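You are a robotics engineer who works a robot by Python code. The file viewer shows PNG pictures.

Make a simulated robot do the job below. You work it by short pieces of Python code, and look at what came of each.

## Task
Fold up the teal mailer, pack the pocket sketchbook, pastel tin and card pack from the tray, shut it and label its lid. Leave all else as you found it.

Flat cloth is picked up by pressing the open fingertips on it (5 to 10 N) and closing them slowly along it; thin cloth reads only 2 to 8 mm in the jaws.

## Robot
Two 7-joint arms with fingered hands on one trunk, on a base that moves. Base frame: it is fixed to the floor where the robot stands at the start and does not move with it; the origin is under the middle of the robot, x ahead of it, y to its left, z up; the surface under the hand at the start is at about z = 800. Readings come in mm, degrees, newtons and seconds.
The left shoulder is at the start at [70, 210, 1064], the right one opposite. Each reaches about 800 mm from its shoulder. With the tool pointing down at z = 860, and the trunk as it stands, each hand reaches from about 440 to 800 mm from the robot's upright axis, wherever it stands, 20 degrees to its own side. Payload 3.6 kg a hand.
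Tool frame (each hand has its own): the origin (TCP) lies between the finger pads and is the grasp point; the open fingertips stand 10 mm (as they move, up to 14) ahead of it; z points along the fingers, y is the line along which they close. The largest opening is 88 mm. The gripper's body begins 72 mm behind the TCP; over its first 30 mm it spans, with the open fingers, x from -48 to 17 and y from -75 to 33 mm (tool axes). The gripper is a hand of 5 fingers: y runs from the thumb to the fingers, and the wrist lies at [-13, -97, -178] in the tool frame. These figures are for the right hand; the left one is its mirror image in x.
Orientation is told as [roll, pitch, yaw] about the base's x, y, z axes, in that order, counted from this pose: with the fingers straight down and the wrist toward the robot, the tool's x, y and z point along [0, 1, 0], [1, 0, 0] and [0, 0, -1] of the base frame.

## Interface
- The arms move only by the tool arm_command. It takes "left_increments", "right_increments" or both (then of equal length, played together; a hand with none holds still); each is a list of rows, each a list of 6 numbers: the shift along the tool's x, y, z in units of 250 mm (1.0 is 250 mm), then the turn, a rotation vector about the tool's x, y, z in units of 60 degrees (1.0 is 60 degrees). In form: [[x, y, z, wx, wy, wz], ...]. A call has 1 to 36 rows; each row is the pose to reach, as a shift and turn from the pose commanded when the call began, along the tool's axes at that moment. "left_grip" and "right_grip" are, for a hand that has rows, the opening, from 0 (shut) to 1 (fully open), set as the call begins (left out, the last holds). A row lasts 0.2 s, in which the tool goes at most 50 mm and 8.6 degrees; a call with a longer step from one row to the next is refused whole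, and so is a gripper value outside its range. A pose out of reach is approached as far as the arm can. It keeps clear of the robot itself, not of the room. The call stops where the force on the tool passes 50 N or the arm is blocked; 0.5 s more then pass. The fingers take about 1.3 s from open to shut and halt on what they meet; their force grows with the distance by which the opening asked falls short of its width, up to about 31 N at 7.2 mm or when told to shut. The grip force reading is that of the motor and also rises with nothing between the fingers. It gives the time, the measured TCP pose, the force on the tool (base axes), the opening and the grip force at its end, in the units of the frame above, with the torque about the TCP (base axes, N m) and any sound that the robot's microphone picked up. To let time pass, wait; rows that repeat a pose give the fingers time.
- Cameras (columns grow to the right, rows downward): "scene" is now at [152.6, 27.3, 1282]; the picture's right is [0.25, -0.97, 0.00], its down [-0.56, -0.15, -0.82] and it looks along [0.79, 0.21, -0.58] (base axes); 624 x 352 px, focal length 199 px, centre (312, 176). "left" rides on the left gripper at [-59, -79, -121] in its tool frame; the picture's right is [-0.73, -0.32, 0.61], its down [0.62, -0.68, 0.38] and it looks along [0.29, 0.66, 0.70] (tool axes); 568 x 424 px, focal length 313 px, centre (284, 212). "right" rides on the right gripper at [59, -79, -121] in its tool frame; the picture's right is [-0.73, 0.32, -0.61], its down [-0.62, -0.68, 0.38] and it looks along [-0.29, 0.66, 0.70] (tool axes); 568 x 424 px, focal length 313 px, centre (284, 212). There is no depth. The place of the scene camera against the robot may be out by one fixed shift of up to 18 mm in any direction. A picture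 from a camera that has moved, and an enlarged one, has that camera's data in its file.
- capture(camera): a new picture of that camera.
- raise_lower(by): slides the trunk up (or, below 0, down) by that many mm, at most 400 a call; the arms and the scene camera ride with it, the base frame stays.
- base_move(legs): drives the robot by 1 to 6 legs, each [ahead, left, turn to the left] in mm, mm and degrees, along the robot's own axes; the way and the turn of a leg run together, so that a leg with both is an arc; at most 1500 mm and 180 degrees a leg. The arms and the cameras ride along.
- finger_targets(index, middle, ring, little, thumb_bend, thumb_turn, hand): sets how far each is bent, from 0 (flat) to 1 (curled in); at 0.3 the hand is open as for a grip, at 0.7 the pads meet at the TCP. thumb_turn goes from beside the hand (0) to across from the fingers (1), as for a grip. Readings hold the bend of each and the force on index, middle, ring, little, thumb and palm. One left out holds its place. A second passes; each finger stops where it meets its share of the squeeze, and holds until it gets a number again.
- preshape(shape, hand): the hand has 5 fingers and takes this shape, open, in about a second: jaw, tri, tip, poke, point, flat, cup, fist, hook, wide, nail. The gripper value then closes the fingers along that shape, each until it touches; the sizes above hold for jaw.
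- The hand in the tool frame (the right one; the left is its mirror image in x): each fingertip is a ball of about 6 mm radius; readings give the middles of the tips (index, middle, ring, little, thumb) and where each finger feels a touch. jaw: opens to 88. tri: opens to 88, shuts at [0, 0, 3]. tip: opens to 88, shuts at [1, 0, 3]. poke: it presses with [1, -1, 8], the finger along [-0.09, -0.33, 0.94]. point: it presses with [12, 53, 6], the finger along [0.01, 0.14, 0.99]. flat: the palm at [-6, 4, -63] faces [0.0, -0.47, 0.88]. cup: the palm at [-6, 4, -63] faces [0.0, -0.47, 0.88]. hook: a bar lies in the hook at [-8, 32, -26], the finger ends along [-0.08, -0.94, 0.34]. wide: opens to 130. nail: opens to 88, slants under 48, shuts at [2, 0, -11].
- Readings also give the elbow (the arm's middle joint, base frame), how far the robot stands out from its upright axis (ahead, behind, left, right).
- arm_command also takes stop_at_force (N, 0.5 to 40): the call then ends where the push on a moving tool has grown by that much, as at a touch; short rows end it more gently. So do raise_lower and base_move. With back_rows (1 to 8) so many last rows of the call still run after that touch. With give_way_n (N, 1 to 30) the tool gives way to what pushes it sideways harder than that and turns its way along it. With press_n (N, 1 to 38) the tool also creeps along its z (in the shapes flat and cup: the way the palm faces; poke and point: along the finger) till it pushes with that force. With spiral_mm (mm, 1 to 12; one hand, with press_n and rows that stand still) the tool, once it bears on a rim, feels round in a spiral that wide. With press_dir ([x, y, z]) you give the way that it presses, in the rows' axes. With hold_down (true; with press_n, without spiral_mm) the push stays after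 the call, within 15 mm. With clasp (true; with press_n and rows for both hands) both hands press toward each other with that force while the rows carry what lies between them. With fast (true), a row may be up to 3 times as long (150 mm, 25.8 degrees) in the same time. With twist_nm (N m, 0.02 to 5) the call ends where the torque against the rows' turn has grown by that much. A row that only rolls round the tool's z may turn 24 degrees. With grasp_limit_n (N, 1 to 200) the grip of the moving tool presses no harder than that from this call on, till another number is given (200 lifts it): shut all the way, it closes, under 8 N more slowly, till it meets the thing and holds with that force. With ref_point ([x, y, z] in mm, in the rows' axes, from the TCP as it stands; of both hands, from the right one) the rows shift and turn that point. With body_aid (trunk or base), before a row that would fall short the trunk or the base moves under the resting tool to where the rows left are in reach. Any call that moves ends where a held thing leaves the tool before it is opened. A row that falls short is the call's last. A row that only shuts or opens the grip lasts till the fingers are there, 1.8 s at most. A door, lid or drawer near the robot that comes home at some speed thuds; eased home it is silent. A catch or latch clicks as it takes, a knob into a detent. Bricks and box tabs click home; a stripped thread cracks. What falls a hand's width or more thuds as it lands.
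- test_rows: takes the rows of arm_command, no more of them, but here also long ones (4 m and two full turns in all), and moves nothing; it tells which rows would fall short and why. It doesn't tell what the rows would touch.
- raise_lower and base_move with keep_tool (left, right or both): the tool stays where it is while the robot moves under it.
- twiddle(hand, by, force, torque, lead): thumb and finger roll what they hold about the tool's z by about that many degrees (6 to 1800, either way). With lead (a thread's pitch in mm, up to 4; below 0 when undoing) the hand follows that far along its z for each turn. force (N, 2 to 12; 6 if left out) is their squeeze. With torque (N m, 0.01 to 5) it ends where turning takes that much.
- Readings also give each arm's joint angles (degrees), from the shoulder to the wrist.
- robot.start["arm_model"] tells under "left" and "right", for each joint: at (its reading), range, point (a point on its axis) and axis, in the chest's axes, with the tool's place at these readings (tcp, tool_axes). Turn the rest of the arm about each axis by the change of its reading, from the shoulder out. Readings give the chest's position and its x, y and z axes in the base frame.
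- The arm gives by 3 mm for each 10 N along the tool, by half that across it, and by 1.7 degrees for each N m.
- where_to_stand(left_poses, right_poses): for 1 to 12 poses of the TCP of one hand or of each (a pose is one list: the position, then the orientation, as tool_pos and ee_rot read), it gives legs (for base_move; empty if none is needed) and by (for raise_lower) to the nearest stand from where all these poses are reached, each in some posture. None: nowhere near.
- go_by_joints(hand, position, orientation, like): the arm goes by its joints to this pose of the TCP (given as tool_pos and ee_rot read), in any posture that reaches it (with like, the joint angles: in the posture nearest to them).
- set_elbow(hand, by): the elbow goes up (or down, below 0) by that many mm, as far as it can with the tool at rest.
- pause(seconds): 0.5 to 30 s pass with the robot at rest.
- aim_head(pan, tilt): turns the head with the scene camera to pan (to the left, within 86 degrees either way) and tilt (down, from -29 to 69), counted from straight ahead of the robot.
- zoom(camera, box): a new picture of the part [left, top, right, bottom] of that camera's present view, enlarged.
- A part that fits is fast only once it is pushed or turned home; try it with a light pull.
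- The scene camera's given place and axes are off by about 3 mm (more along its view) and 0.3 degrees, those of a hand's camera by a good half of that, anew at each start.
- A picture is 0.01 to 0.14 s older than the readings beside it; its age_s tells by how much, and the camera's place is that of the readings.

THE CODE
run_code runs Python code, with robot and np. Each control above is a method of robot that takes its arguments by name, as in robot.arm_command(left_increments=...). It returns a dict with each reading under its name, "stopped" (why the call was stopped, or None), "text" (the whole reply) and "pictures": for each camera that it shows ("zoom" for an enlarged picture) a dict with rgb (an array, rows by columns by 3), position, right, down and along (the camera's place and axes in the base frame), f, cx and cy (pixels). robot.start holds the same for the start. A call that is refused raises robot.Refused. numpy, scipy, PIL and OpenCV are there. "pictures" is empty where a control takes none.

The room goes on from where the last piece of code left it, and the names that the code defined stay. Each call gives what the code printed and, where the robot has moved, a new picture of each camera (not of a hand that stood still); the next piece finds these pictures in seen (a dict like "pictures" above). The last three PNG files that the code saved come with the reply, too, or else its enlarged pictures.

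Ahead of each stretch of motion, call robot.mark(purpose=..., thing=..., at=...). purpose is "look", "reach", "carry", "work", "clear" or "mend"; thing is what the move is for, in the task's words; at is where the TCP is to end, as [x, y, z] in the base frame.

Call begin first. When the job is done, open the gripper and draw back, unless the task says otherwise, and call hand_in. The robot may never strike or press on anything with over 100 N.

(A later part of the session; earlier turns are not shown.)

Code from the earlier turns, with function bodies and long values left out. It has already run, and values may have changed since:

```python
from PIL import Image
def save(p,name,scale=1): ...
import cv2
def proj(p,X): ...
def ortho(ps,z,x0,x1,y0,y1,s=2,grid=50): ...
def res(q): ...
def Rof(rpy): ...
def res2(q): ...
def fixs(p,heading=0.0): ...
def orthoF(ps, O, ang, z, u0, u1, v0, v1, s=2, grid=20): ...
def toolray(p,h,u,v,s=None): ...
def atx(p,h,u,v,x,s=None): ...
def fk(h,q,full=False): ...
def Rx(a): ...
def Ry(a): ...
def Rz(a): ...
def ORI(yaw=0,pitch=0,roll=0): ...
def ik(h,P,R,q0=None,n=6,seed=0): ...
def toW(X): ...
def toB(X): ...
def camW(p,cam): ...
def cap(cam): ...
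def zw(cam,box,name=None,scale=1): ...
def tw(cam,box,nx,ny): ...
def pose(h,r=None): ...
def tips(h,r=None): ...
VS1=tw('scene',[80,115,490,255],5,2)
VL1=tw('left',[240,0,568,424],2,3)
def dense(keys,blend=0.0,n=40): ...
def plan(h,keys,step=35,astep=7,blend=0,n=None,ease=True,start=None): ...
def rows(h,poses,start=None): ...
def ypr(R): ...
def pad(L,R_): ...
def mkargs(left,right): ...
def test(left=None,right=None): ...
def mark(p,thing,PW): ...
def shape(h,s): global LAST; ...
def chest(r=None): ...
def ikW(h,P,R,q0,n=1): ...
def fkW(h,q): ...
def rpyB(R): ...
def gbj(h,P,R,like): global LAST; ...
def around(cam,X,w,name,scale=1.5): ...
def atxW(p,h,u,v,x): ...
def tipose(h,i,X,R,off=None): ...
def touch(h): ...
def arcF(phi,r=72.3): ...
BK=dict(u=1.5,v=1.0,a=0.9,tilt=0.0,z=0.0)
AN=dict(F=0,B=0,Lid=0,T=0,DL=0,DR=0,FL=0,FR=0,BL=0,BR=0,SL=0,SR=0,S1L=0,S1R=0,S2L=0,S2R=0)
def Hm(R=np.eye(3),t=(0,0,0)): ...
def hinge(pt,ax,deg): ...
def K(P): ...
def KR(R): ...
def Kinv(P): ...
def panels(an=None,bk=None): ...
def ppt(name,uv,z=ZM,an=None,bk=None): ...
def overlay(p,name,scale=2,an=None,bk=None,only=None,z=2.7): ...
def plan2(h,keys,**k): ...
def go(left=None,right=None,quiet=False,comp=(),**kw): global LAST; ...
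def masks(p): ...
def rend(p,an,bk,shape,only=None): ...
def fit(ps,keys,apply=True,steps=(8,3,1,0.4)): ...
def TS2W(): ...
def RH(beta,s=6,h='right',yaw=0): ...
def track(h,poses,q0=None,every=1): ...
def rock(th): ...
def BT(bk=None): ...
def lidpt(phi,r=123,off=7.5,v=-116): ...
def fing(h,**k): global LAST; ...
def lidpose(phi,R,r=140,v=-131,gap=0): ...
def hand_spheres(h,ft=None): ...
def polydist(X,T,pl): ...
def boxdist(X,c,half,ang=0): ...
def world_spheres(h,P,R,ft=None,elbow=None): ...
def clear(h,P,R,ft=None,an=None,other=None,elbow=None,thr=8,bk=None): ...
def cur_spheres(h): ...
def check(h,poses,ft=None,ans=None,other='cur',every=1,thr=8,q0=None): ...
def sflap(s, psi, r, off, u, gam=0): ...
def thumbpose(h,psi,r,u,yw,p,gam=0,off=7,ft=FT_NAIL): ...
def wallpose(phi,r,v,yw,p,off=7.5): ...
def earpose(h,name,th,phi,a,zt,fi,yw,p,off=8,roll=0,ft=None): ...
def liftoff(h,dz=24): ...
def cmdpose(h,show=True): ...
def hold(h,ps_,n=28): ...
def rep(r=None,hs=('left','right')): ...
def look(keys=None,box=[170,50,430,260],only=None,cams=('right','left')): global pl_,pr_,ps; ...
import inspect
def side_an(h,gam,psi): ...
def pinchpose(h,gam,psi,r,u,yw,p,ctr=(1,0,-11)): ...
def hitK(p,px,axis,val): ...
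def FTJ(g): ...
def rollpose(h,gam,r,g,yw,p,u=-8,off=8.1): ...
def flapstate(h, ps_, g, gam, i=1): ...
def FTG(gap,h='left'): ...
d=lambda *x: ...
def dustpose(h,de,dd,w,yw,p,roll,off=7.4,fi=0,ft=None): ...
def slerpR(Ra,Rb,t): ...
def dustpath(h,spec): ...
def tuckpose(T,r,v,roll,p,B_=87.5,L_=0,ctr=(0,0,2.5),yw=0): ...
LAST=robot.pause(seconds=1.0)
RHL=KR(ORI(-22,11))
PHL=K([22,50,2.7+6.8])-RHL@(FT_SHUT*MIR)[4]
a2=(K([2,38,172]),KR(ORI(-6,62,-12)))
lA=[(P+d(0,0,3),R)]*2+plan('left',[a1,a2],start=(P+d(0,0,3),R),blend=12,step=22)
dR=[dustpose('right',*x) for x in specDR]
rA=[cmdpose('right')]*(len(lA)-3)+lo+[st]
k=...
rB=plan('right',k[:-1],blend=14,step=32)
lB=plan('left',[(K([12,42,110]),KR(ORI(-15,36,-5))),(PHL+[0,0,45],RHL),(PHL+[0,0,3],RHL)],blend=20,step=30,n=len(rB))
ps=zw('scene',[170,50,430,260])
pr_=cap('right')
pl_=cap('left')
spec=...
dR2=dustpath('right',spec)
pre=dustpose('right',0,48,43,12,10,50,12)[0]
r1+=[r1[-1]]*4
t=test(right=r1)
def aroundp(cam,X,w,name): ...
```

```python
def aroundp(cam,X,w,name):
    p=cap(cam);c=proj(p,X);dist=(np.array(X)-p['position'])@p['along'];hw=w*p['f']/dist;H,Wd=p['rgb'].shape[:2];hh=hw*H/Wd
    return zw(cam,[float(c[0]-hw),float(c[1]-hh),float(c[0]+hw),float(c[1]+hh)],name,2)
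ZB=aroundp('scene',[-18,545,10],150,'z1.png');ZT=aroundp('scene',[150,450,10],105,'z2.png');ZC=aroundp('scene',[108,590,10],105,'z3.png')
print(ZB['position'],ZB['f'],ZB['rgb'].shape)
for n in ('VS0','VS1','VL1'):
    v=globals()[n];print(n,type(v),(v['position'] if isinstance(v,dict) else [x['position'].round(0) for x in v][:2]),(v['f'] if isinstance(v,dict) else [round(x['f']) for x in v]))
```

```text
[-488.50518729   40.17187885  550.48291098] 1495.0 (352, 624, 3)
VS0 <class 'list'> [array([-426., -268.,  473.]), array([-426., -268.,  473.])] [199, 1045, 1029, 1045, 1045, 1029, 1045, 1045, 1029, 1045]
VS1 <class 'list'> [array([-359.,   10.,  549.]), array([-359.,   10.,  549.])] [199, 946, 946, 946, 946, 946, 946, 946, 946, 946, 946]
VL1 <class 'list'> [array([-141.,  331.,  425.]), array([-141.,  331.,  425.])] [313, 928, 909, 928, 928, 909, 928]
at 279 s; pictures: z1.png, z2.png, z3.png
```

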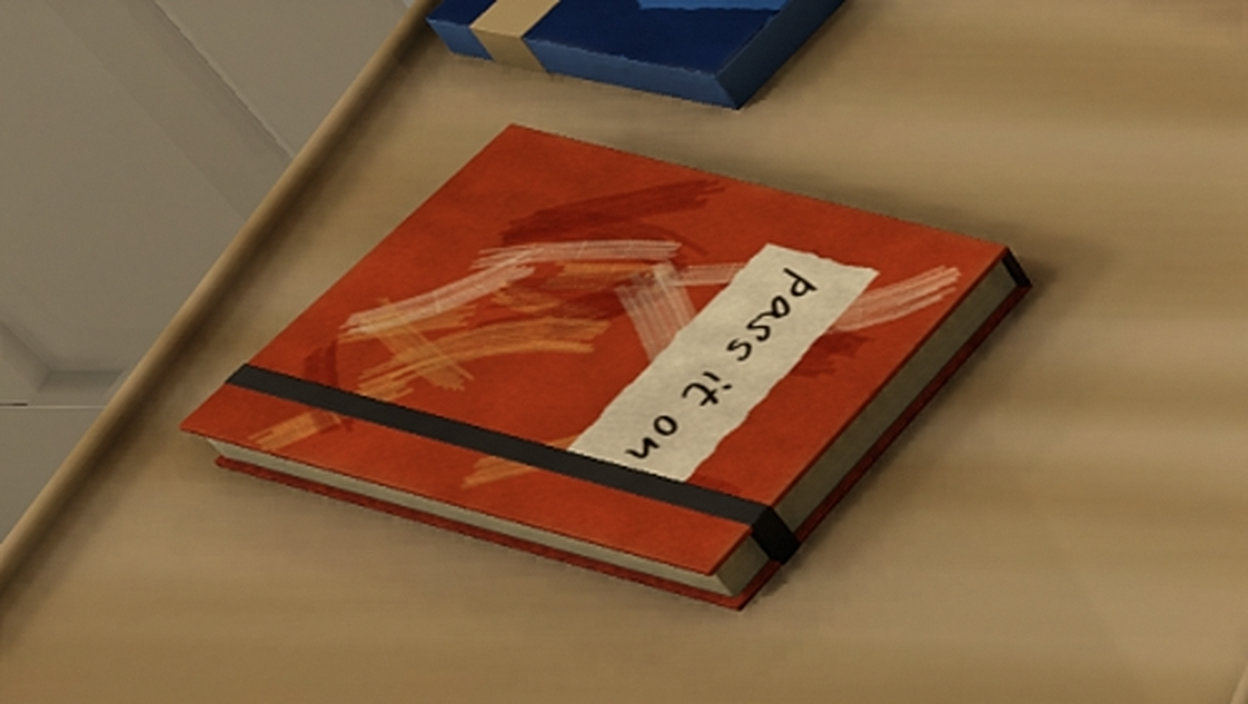

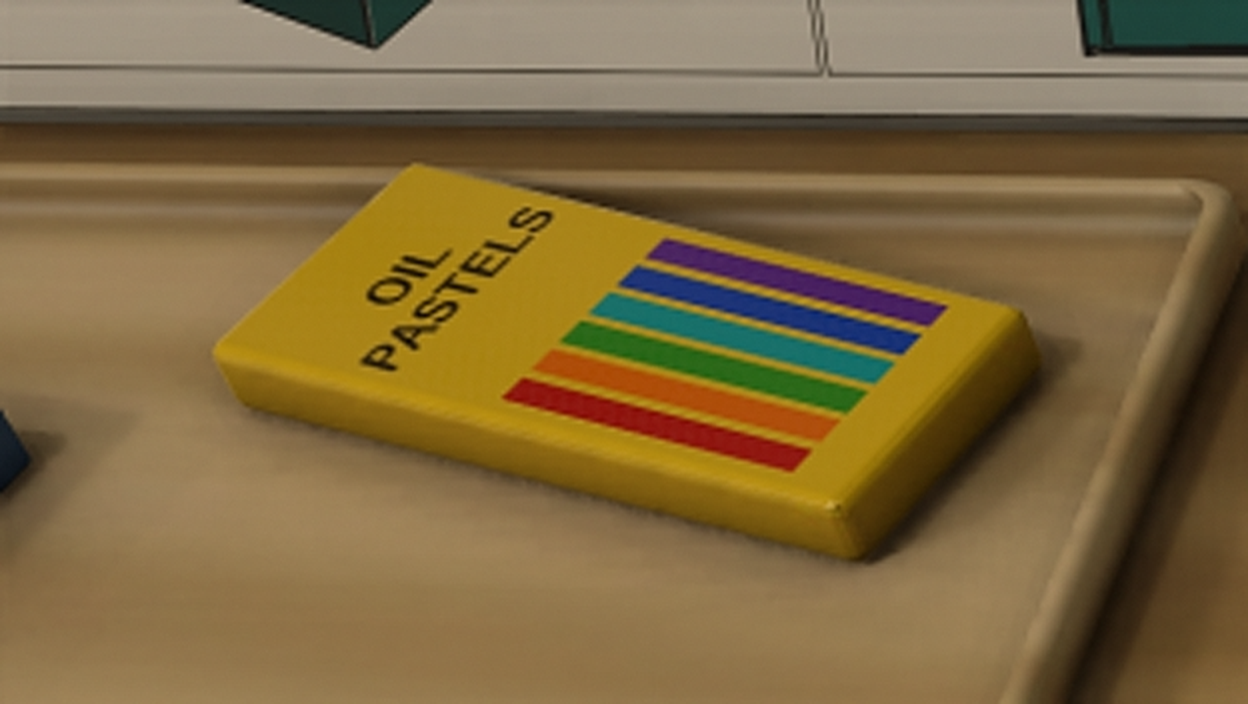

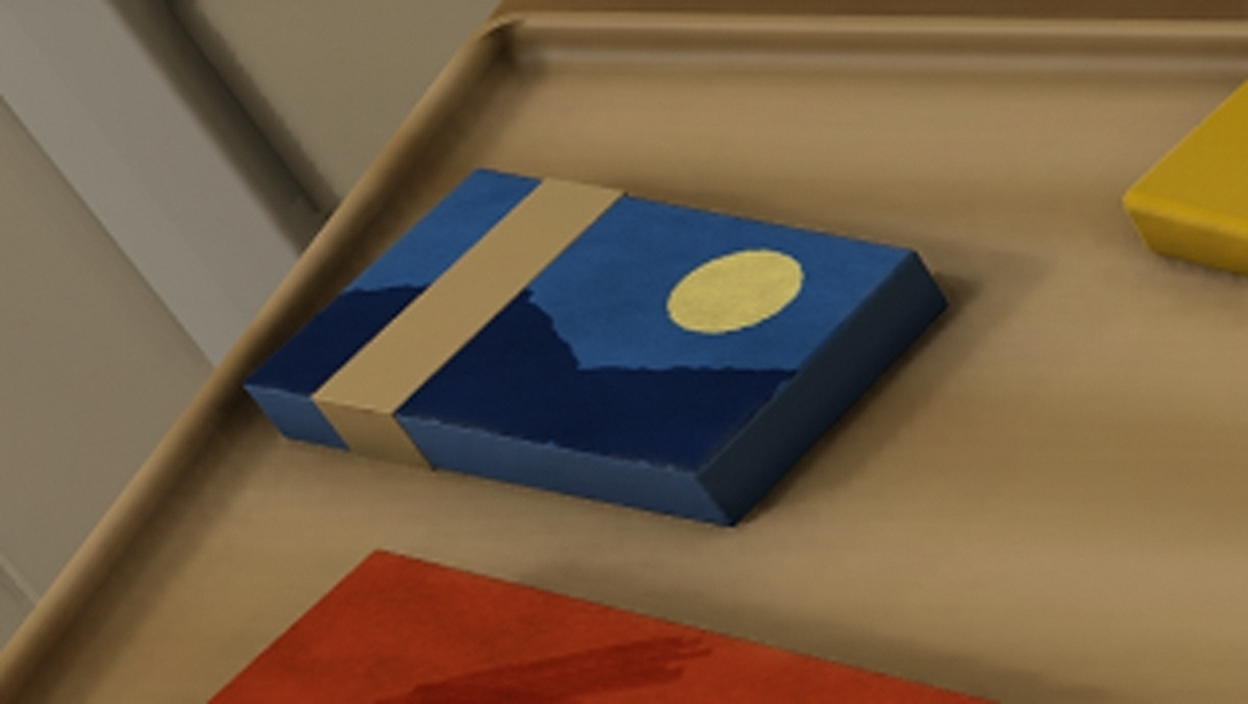

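```python
from scipy.optimize import least_squares
def corners(x,z0):
    u,v,a,W_,L_,H_=x;c,s=np.cos(np.radians(a)),np.sin(np.radians(a))
    f=lambda su,sv,t: np.array([u+c*su*W_/2-s*sv*L_/2,v+s*su*W_/2+c*sv*L_/2,z0+t*H_])
    return f
def fitbox(p,pts,x0,z0):
    def res(x):
        f=corners(x,z0);return np.concatenate([proj(p,f(*k))*2-np.array(px) for k,px in pts.items()])
    r=least_squares(res,x0);return r.x.round(1),np.abs(r.fun).max().round(1)
ptsB={(1,1,1):(512,124),(1,-1,1):(1008,246),(-1,-1,1):(713,572),(-1,1,1):(179,429),(-1,-1,0):(741,611),(1,-1,0):(1031,288),(-1,1,0):(216,466)}
ptsT={(1,1,1):(413,160),(1,-1,1):(1024,309),(-1,-1,1):(836,510),(-1,1,1):(208,352),(-1,-1,0):(862,566),(1,-1,0):(1046,363),(-1,1,0):(243,407)}
ptsC={(1,1,1):(478,168),(1,-1,1):(916,249),(-1,-1,1):(697,472),(-1,1,1):(243,385),(-1,-1,0):(733,527),(1,-1,0):(948,305),(-1,1,0):(284,437)}
for z0 in (3,6):
    IT={'book':fitbox(ZB,ptsB,[-18,543,-15,105,150,15],z0),'tin':fitbox(ZT,ptsT,[150,447,-16,58,122,18],z0),'card':fitbox(ZC,ptsC,[108,588,-13,64,90,20],z0)};print(z0,IT)
def drawbox(im,p,x,z0,s,col=(255,0,255)):
    f=corners(x,z0)
    for t in (0,1):
        P=np.array([proj(p,f(a,b,t))*s for a,b in ((1,1),(1,-1),(-1,-1),(-1,1))]);cv2.polylines(im,[P.round().astype(np.int32)],True,col,1,cv2.LINE_AA)
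o=ortho(VL1[1:],20,-150,230,340,680,s=2.4);Image.fromarray(o).save('z1.png')
o=ortho([ZB,ZT,ZC],20,-150,230,340,680,s=2.4);Image.fromarray(o).save('z2.png')
o=ortho(VS1[1:],20,-150,230,340,680,s=2.4);Image.fromarray(o).save('z3.png')
```

```text
3 {'book': (array([-18.5, 545.4, -16. , 104.7, 147.5,  13.9]), np.float64(2.5)), 'tin': (array([149. , 449.2, -18. ,  53.7, 123. ,  12.3]), np.float64(2.2)), 'card': (array([110.9, 595.5, -13.5,  57.6,  87.9,  12.2]), np.float64(1.4))}
6 {'book': (array([-21. , 542.6, -16. , 104.1, 146.7,  13.8]), np.float64(2.5)), 'tin': (array([145.6, 447. , -18. ,  53.4, 122.3,  12.2]), np.float64(2.2)), 'card': (array([107.6, 592.5, -13.5,  57.2,  87.4,  12.1]), np.float64(1.4))}
at 279 s; pictures: z1.png, z2.png, z3.png
```

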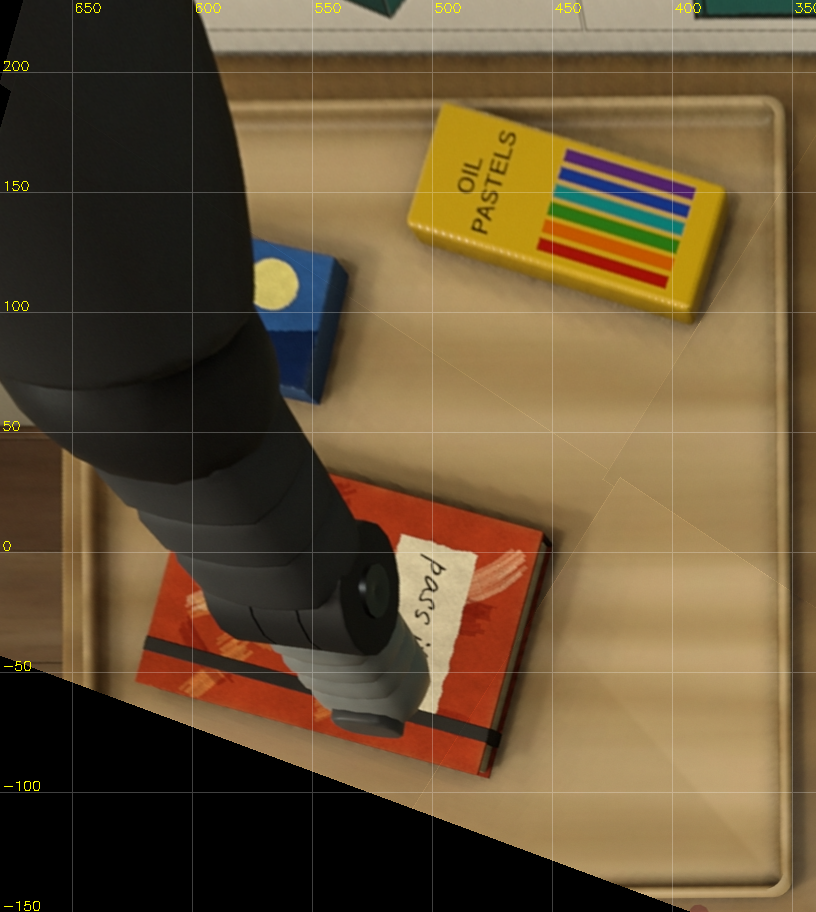

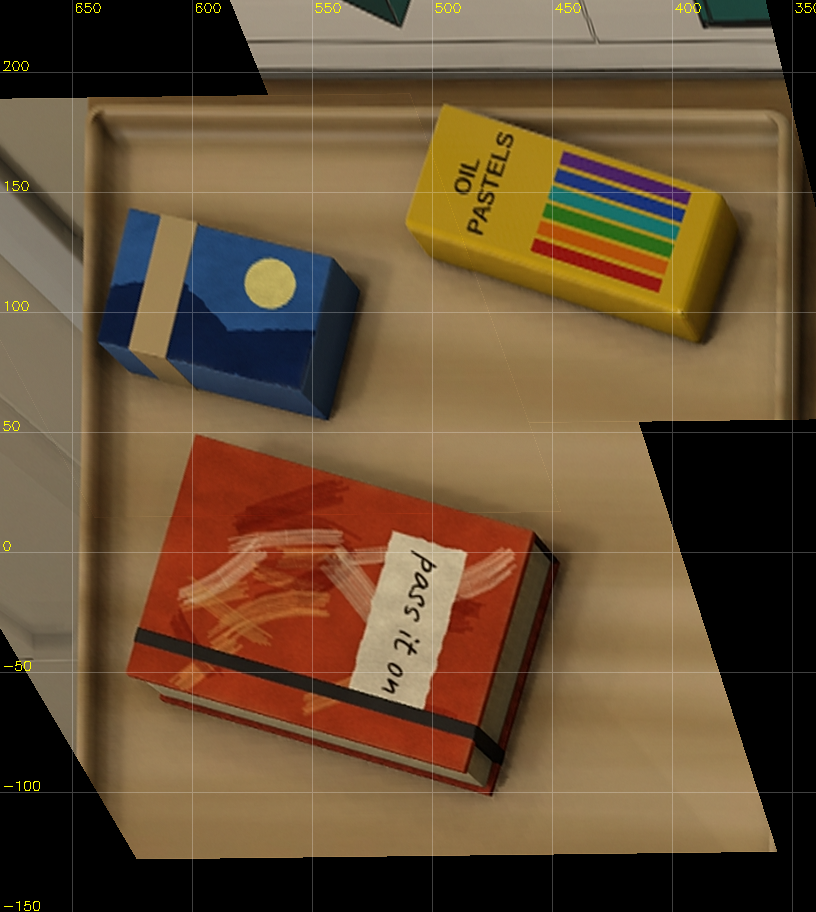

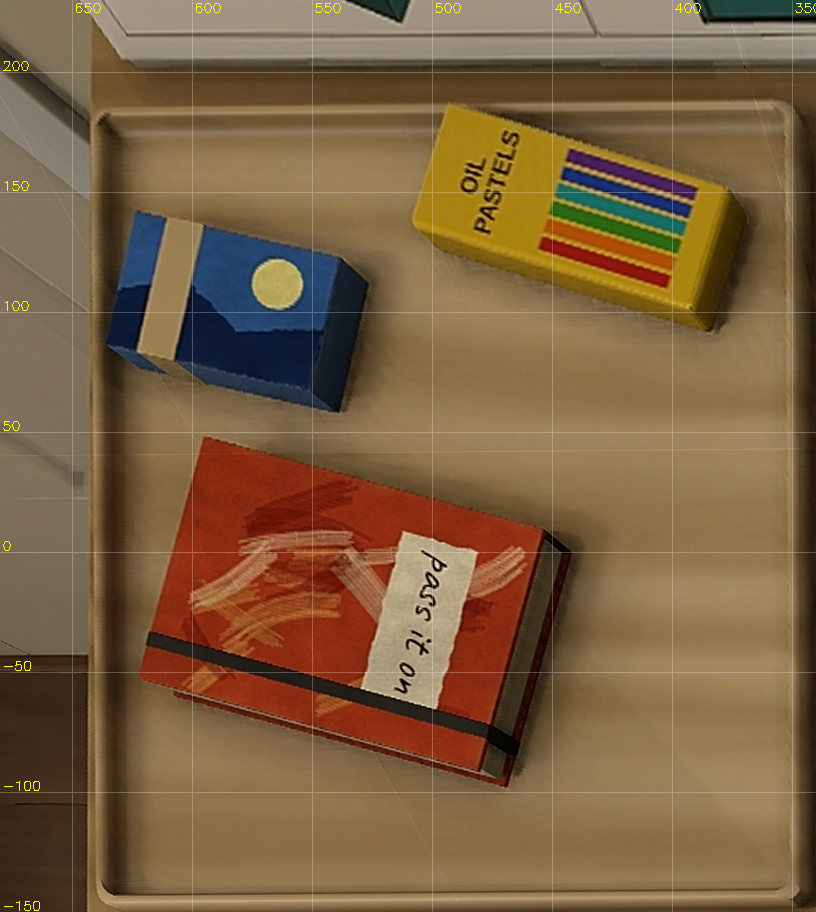

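```python
Z0=5
IT={k:fitbox(p,pts,x0,Z0)[0] for k,p,pts,x0 in (('book',ZB,ptsB,[-18,543,-15,105,150,15]),('tin',ZT,ptsT,[150,447,-16,58,122,18]),('card',ZC,ptsC,[108,588,-13,64,90,20]))};print(IT)
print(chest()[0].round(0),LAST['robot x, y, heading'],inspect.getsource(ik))
q0=np.array(LAST['left_joint angles'])
T_=[([-20,535,16],-16),([147,440,16],-18),([109,585,16],-13.5),([109,585,100],-13.5),([-55,58,14],0),([-95,58,100],0),([-95,200,110],-5)]
for du,dv in ((130,170),(150,200),(160,230),(130,230)):
    print(du,dv)
    for P_,yw in T_:
        q,e,el=ikW('left',np.array(P_,float)-[du,dv,0],ORI(yw,0),q0);print('   ',P_,q.astype(int),round(e,1),el+[du,dv,0])
```

```text
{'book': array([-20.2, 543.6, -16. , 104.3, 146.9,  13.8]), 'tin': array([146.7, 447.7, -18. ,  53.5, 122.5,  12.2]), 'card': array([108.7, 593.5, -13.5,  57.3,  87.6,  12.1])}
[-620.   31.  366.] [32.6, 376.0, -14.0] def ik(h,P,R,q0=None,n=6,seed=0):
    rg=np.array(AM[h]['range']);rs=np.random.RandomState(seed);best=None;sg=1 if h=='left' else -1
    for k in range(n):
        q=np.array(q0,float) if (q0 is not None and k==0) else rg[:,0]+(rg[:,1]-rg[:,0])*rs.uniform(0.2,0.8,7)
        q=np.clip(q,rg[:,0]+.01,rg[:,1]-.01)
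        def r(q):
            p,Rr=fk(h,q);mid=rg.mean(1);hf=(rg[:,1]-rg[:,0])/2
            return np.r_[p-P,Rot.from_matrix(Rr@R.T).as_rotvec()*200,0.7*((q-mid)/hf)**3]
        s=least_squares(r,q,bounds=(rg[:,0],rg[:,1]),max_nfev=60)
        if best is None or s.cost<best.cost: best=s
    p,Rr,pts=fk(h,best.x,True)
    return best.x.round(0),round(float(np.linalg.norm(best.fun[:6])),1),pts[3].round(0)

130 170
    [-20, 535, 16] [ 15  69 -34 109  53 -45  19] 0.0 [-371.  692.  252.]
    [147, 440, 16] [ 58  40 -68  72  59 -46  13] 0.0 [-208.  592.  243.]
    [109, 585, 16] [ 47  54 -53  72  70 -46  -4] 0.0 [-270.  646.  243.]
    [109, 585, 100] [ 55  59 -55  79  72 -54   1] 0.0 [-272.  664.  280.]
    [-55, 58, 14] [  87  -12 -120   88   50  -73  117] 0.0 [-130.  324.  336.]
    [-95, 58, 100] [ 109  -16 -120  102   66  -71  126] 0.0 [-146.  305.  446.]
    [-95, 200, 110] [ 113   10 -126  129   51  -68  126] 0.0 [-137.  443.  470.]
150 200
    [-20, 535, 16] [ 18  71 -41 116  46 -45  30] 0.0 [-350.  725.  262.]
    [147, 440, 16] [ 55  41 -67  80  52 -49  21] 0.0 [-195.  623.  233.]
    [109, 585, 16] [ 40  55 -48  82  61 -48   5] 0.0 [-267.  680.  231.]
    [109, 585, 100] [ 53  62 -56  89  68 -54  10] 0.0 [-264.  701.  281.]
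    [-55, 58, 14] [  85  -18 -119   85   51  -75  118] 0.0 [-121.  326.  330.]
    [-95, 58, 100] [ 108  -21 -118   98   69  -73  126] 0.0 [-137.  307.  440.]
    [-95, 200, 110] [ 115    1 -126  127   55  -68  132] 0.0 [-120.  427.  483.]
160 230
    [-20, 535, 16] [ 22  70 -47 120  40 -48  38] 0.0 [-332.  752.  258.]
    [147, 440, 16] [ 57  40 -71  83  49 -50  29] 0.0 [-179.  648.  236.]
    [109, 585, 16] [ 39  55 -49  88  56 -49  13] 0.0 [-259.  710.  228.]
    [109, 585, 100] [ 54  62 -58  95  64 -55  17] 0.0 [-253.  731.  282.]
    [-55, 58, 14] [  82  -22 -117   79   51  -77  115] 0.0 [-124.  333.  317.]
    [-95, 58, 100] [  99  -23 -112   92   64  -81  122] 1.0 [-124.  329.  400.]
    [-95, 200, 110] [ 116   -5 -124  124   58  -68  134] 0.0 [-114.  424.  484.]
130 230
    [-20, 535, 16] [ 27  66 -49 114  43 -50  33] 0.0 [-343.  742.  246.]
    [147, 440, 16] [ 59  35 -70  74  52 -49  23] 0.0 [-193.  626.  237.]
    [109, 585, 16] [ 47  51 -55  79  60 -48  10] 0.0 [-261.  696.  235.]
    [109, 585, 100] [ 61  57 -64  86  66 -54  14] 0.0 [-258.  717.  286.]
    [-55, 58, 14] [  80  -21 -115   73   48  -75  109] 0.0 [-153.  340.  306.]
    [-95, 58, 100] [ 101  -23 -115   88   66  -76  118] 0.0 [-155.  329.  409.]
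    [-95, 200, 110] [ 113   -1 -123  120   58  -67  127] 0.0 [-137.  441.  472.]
at 279 s; pictures: none, as the robot has not moved
```

```python
for du,dv in ((110,20),(110,70),(80,90),(140,40)):
    print(du,dv)
    for P_,yw in T_:
        q,e,el=ikW('left',np.array(P_,float)-[du,dv,0],ORI(yw,0),q0);print('   ',P_,q.astype(int),round(e,1),el+[du,dv,0])
ZL=aroundp('scene',[-100,-355,60],130,'z1.png')
```

```text
110 20
    [-20, 535, 16] [ 13  69 -23  82  85 -44 -23] 0.0 [-394.  544.  258.]
    [147, 440, 16] [ 59  41 -59  44  84 -46 -28] 0.0 [-225.  445.  254.]
    [109, 585, 16] [ 64  39 -35  11  82 -53 -61] 7.5 [-211.  441.  278.]
    [109, 585, 100] [ 68  49 -52  30  90 -59 -45] 0.0 [-237.  480.  301.]
    [-55, 58, 14] [  88   15 -122  110   37  -71  115] 0.0 [-144.  321.  342.]
    [-95, 58, 100] [ 112   10 -128  125   52  -68  127] 0.0 [-155.  294.  463.]
    [-95, 200, 110] [  97   53 -117  138   38  -70   93] 0.0 [-244.  494.  380.]
110 70
    [-20, 535, 16] [ 13  69 -25  91  75 -43 -10] 0.0 [-395.  593.  254.]
    [147, 440, 16] [ 59  41 -64  54  77 -44 -14] 0.0 [-228.  497.  251.]
    [109, 585, 16] [ 55  47 -51  39  89 -49 -38] 0.0 [-251.  524.  255.]
    [109, 585, 100] [ 60  54 -49  52  83 -57 -27] 0.0 [-266.  547.  283.]
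    [-55, 58, 14] [  88    6 -121  103   41  -72  116] 0.0 [-138.  323.  339.]
    [-95, 58, 100] [ 111    1 -125  118   57  -68  128] 0.0 [-153.  294.  463.]
    [-95, 200, 110] [ 106   38 -125  135   41  -70  107] 0.0 [-194.  481.  421.]
80 90
    [-20, 535, 16] [ 25  66 -36  88  72 -44  -6] 0.0 [-395.  604.  249.]
    [147, 440, 16] [ 62  32 -62  41  78 -45 -20] 0.0 [-228.  476.  253.]
    [109, 585, 16] [ 61  37 -47  24  84 -50 -44] 0.0 [-241.  503.  262.]
    [109, 585, 100] [ 66  47 -54  43  83 -56 -29] 0.0 [-264.  542.  290.]
    [-55, 58, 14] [  81    6 -113   94   40  -73  105] 0.0 [-172.  338.  309.]
    [-95, 58, 100] [ 108    0 -123  109   59  -67  121] 0.0 [-178.  309.  447.]
    [-95, 200, 110] [ 104   33 -122  128   44  -67  104] 0.0 [-211.  481.  420.]
140 40
    [-20, 535, 16] [ -2  73 -13  92  82 -40 -16] 0.0 [-392.  573.  270.]
    [147, 440, 16] [ 54  48 -59  62  77 -45 -14] 0.0 [-228.  495.  248.]
    [109, 585, 16] [ 50  52 -45  44  89 -50 -40] 0.0 [-249.  513.  251.]
    [109, 585, 100] [ 56  60 -47  55  87 -57 -30] 0.0 [-263.  536.  286.]
    [-55, 58, 14] [  93    8 -128  113   40  -72  125] 0.0 [-108.  303.  365.]
    [-95, 58, 100] [ 114    3 -128  127   54  -69  135] 0.0 [-127.  274.  477.]
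    [-95, 200, 110] [ 104   46 -125  143   37  -73  105] 0.0 [-190.  489.  406.]
at 279 s; pictures: z1.png
```

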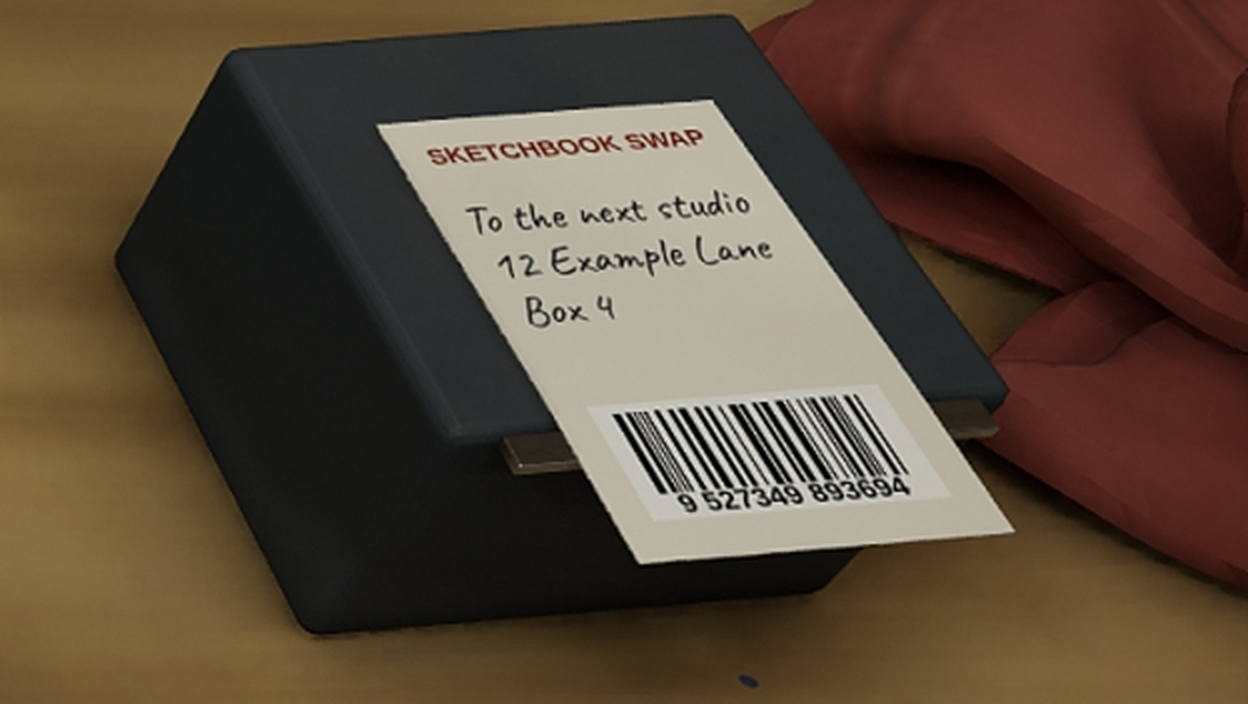

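```python
AN.update(DR=84,B=86)
Pr,Rr=pose('right');Rp=ORI(10,28,15);PARK=np.array([-235,-335,205.])
kr=[(Pr+d(-22,-30,2),Rr),(K([4,-138,146]),slerpR(Rr,Rp,0.3)),(K([-40,-250,180]),slerpR(Rr,Rp,0.75)),(PARK,Rp)]
rA=plan('right',kr,blend=20,step=35)
Pl,Rl=pose('left');lo,st=liftoff('left',12);Rpush=KR(ORI(-6,10))
kl=[(K([30,15,25]),KR(ORI(-12,10))),(K([44,-7,24]),Rpush)]
lA=[cmdpose('left')]*4+lo+plan('left',kl,start=st,blend=8,step=20)
lA2=plan('left',[(K([150,-7,24]),Rpush)],start=kl[-1],step=16)
q=check('right',rA,FTG(35,'right'),thr=8);q=check('left',lA[6:],None,thr=8,other=None)
print(len(rA),len(lA),len(lA2))
t=test(left=lA[4:]+lA2);t=test(right=rA)
```

```text
cmd offset left [  0.7  -0.4 -11.5]
0 [-103.  -10.  132.] q [  6   5 -27 124 -17 -66  78]  ['DR-f0 -8', 'DR-f1 -6', 'DR-tip3 -6']
1 [-120.  -37.  137.] q [  3  10 -24 130 -12 -66  73]  ['DR-f0 -6', 'DR-tip1 -5', 'DR-tip0 -0']
2 [-130.  -57.  142.] q [  3  17 -22 134  -5 -66  70]  ['DR-tip0 3']
3 [-141.  -82.  149.] q [  5  30 -23 137   1 -64  74]  []
4 [-153. -111.  158.] q [  7  47 -26 140   6 -60  81]  []
5 [-165. -140.  167.] q [  8  64 -27 142   8 -52  89]  []
6 [-176. -169.  176.] q [ -3  74 -16 143  11 -44  88]  []
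7 [-187. -199.  183.] q [-26  67  12 143  28 -39  65]  []
8 [-198. -230.  188.] q [-27  51  25 142  50 -46  34]  []
9 [-209. -260.  193.] q [-28  45  34 140  63 -50  18]  []
10 [-219. -291.  198.] q [-31  43  42 137  73 -52   6]  []
11 [-230. -321.  203.] q [-33  43  49 134  83 -54  -4]  []
12 [-235. -335.  205.] q [-34  43  51 132  87 -56  -8]  []
0 [-112.  103.   26.] q [ 51  40 -78 112  16 -60  63]  []
1 [-110.   83.   25.] q [ 61  35 -91 110  15 -65  77]  []
2 [-101.   66.   24.] q [  70   29 -101  106   18  -68   89]  []
3 [-97.  59.  24.] q [  72   27 -104  105   19  -69   93]  []
13 10 8
TEST every row is in reach
left fingertips at the last pose, as now bent (base frame): [[656.0, 233.0, 810.0], [661.0, 246.0, 810.0], [667.0, 259.0, 813.0], [670.0, 272.0, 824.0], [644.0, 243.0, 809.0]]
TEST every row is in reach
right fingertips at the last pose, as now bent (base frame): [[334.0, -73.0, 1018.0], [334.0, -86.0, 1015.0], [335.0, -101.0, 1014.0], [332.0, -115.0, 1021.0], [293.0, -74.0, 995.0]]
at 279 s; pictures: scene
```

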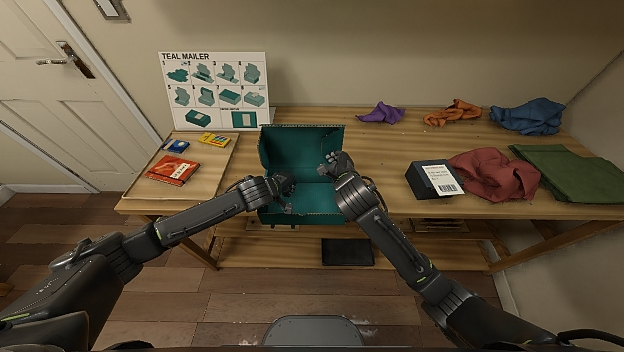

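```python
import inspect
print(len(rA),len(lA),len(lA2))
for r in lA: print(np.round(Kinv(r[0]),1))
for r in lA2: print(np.round(Kinv(r[0]),1))
p=cap('scene'); save(p,'s.png',2)
```

```text
13 10 8
[28.4 47.2  2.4]
[28.4 47.2  2.4]
[28.4 47.2  2.4]
[28.4 47.2  2.4]
[27.8 47.6 18.7]
[27.8 47.6 24.1]
[28.5 36.9 25.6]
[30.3 17.5 25.1]
[39.3  0.4 24.3]
[44. -7. 24.]
[52.3 -7.  24. ]
[67.5 -7.  24. ]
[82.6 -7.  24. ]
[97.8 -7.  24. ]
[112.9  -7.   24. ]
[128.  -7.  24.]
[143.2  -7.   24. ]
[150.  -7.  24.]
at 279 s; pictures: s.png
```

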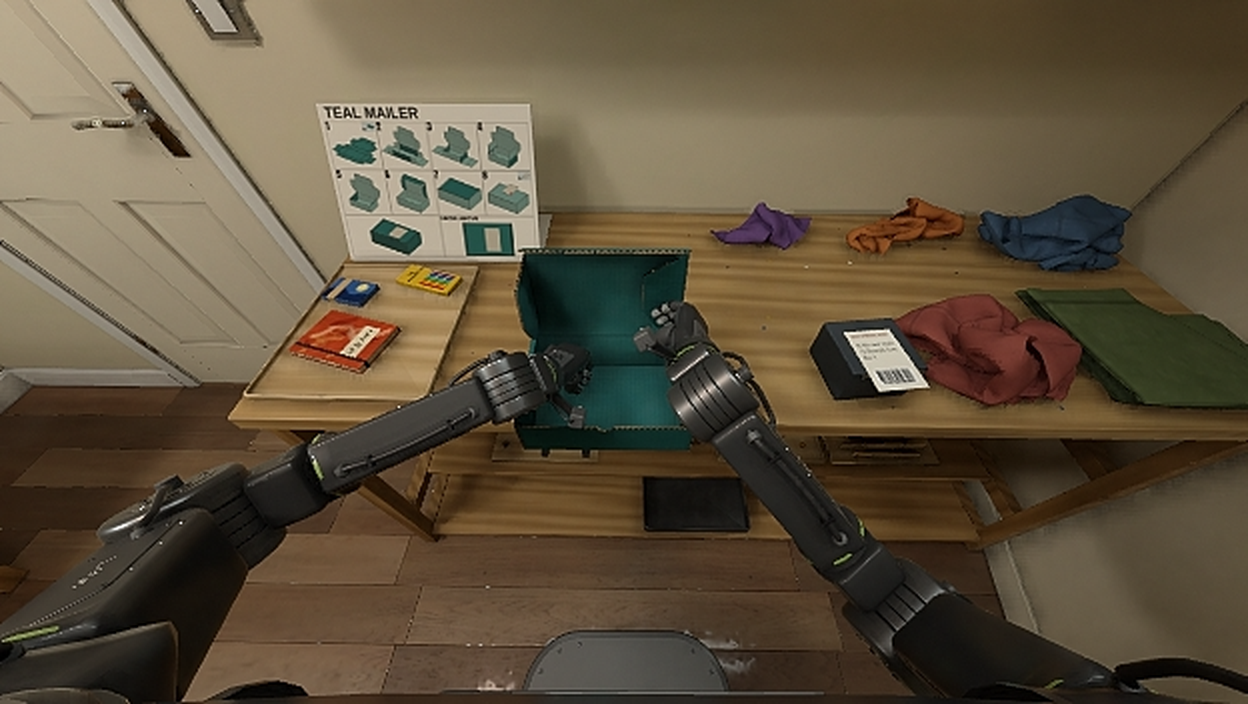

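```python
mark('clear','teal mailer',rA[-1][0])
go(left=lA,right=rA,comp=['left'])
look(only=None)
```

```text
cmd offset left [  0.7  -0.4 -11.5]
t 281.3 stopped: None
  left P [-111.9  100.2   25.6] ypr [-18.8  10.5   0.1] F [-0.6  0.3 -0.3] gap 3.3 ff [0.0, 0.0, 0.1, 0.1, 0.0, 0.0] q [ 38  37 -64 113  14 -64  51]
  right P [-170.5 -160.2  176.4] ypr [-7.4 24.7 29.1] F [-0.6  0.6  0. ] gap 33.7 ff [0.1, 0.0, 0.0, 0.0, 0.0, 0.0] q [ -1  70 -17 144  13 -47  86]
   > right hand out of reach, approached as far as the arm can: row 7 (row 7: joint 4 at its end (1 is at the shoulder); short by 9.0 mm and 2.0 degrees)
at 281 s; pictures: scene, right, left, z1.png, z2.png, z3.png
```

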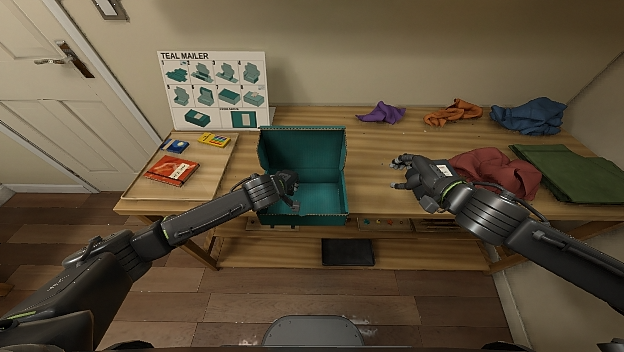

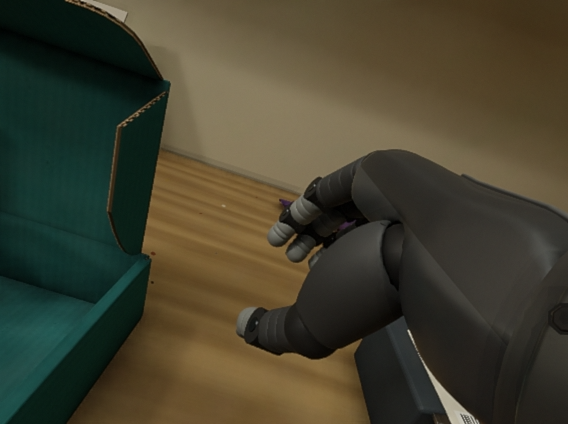

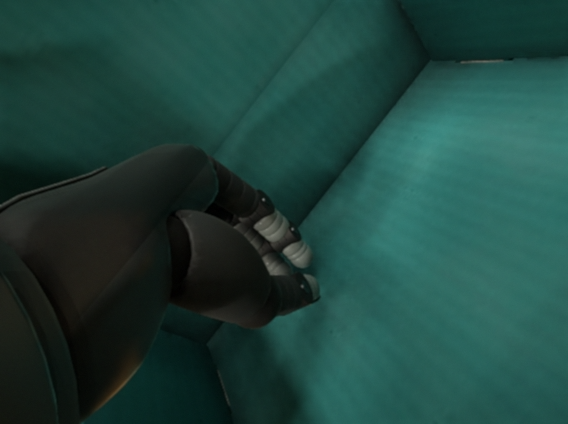

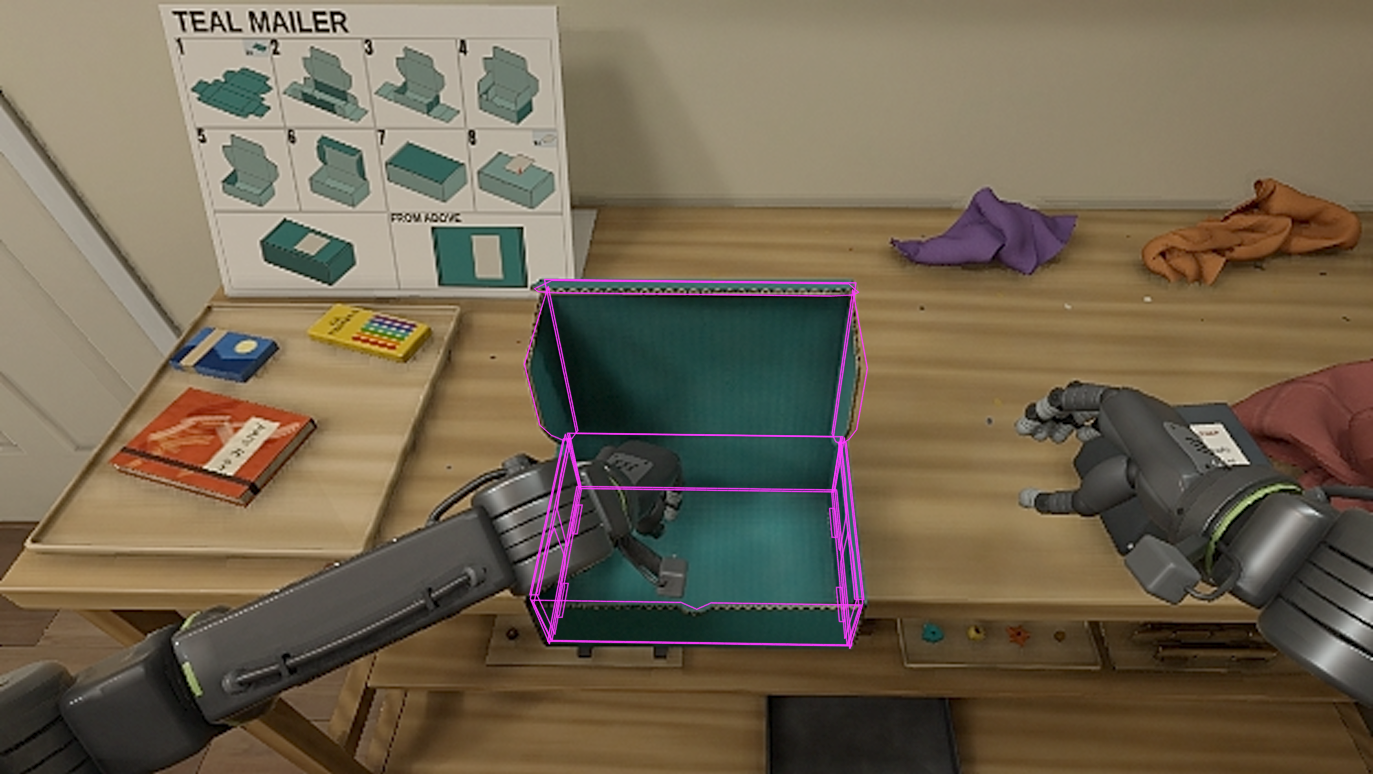

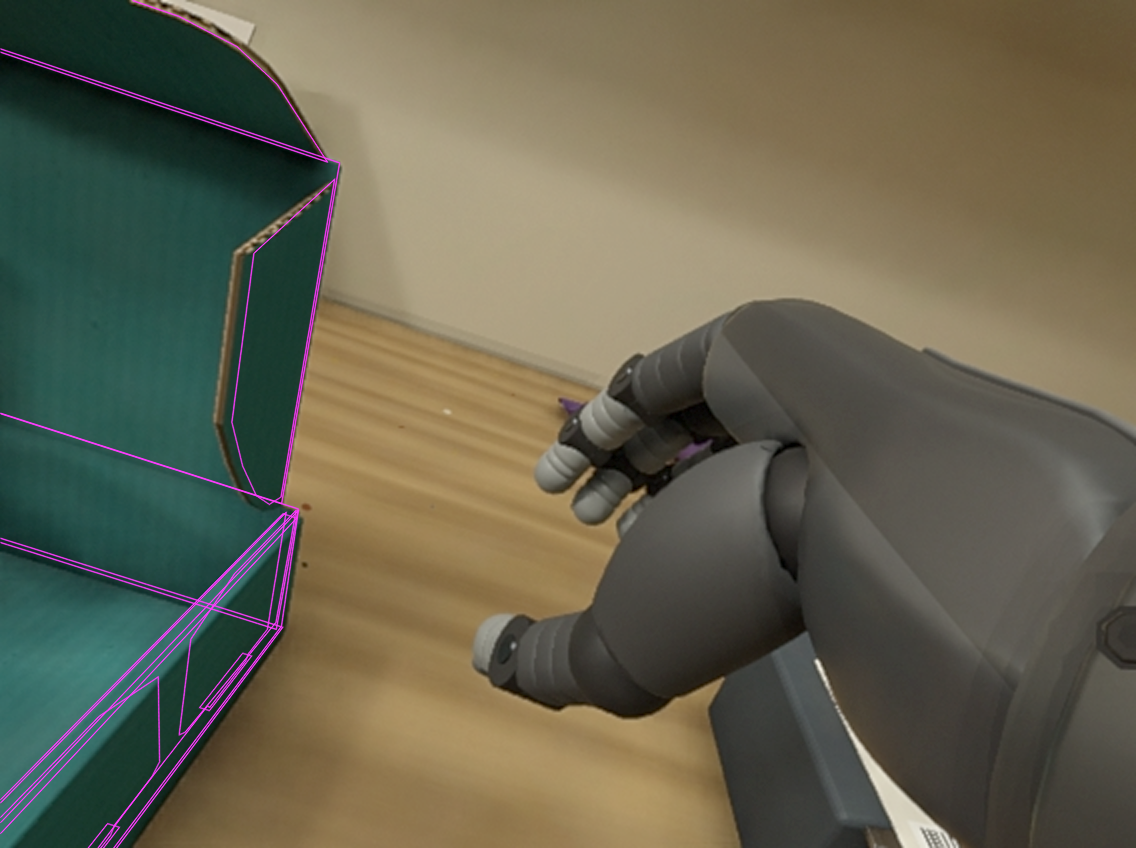

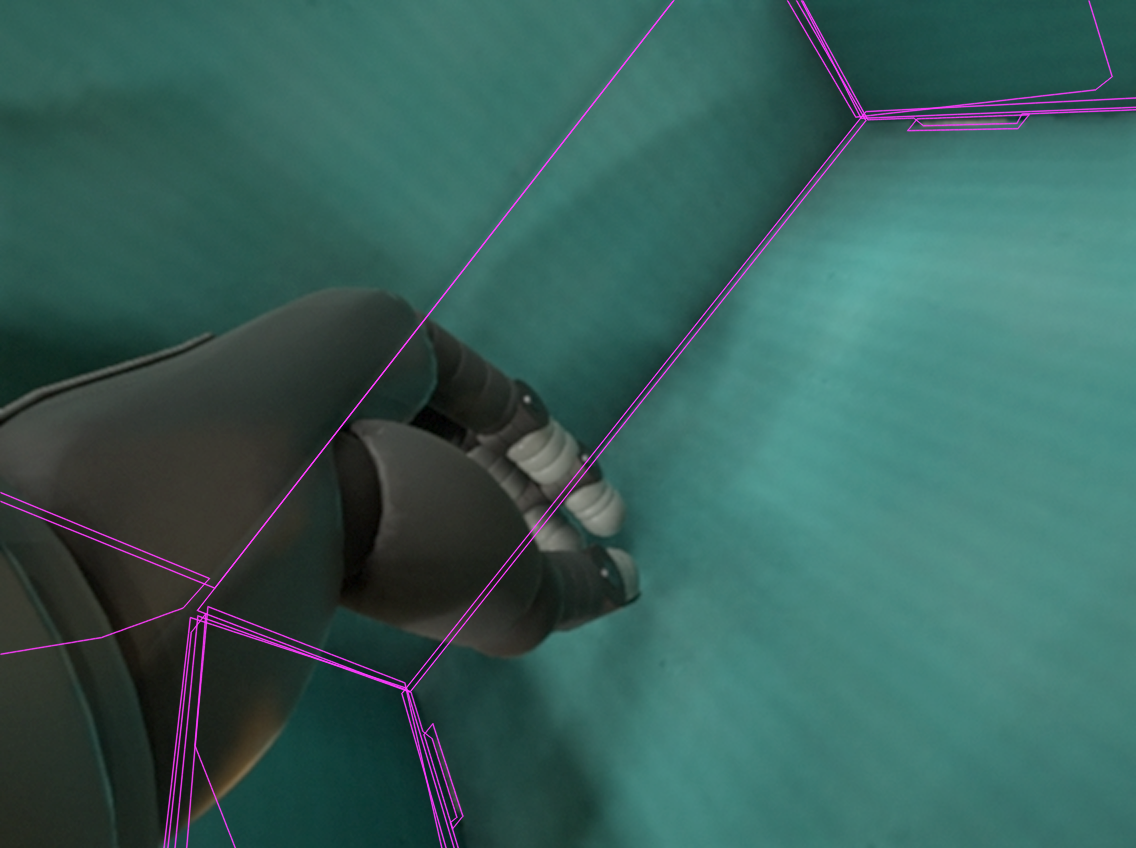

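```python
print(AN)
AN['DR']=87
Rpush=lA2[-1][1]
lB=plan('left',[(K((31,12,25)),slerpR(pose('left')[1],Rpush,0.5)),(K((44,-7,24)),Rpush),(K((150,-7,24)),Rpush)],step=16,astep=6,blend=8)
rB=plan('right',[((-178,-235,192),ORI(0,26,22)),((-225,-340,205),ORI(8,28,15))],step=28,astep=6,blend=30)
print(len(lB),len(rB))
check('right',rB,ft=None,other=None)
test(left=lB,right=rB)
```

```text
{'F': 87, 'B': 86, 'Lid': 0, 'T': 64, 'DL': 81.97933678446567, 'DR': 84, 'FL': 90, 'FR': 90, 'BL': 90, 'BR': 90, 'SL': 90, 'SR': 90, 'S1L': 90, 'S1R': 90, 'S2L': 90, 'S2R': 90}
11 8
0 [-172. -175.  179.] q [ -3  76 -15 143  13 -43  89]  []
1 [-175. -202.  185.] q [-23  74   9 142  23 -38  77]  []
2 [-179. -228.  190.] q [-26  61  21 140  43 -42  48]  []
3 [-187. -254.  194.] q [-25  51  28 139  56 -48  29]  []
4 [-198. -279.  197.] q [-28  48  36 137  65 -50  17]  []
5 [-209. -304.  201.] q [-30  45  42 135  73 -52   7]  []
6 [-220. -329.  204.] q [-32  44  48 133  81 -54  -1]  []
7 [-225. -340.  205.] q [-33  43  50 132  84 -55  -5]  []
TEST every row is in reach
left fingertips at the last pose, as now bent (base frame): [[656.0, 236.0, 822.0], [661.0, 250.0, 822.0], [667.0, 262.0, 826.0], [670.0, 275.0, 836.0], [642.0, 247.0, 820.0]]
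right fingertips at the last pose, as now bent (base frame): [[342.0, -83.0, 1013.0], [341.0, -96.0, 1010.0], [341.0, -110.0, 1010.0], [338.0, -124.0, 1016.0], [300.0, -83.0, 990.0]]
at 281 s; pictures: scene
```

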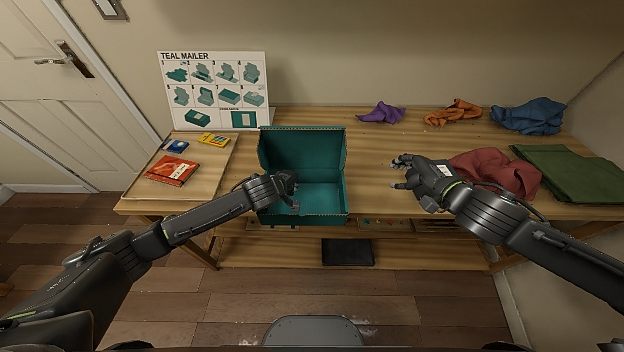

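```python
mark('work','teal mailer',lB[-1][0])
go(left=lB,right=rB)
BK_old=dict(BK)
BK['u']=-40
look(keys=['u','v','a'],box=[170,30,430,240])
print(BK)
```

```text
t 284.7 stopped: None
  left P [ 9.3 61.2 23.3] ypr [-6.2 10.1 -0.1] F [-1.1 -0.6 -1.3] gap 3.7 ff [0.0, 0.1, 0.0, 0.1, 0.0, 0.1] q [ 49  16 -61  80  13 -63  53]
  right P [-228.1 -339.5  203.6] ypr [ 8.2 28.  14.7] F [-0.1 -0.1 -0.2] gap 33.7 ff [0.1, 0.0, 0.0, 0.0, 0.0, 0.1] q [-53  52  58 132  90 -38  -5]
fit {'u': -44.4, 'v': 66.0, 'a': 3.9} cost 5923
{'u': -44.37712420371165, 'v': 66.0, 'a': 3.942526883514992, 'tilt': 0, 'z': 0.0}
at 285 s; pictures: scene, right, left, z1.png, z2.png, z3.png
```

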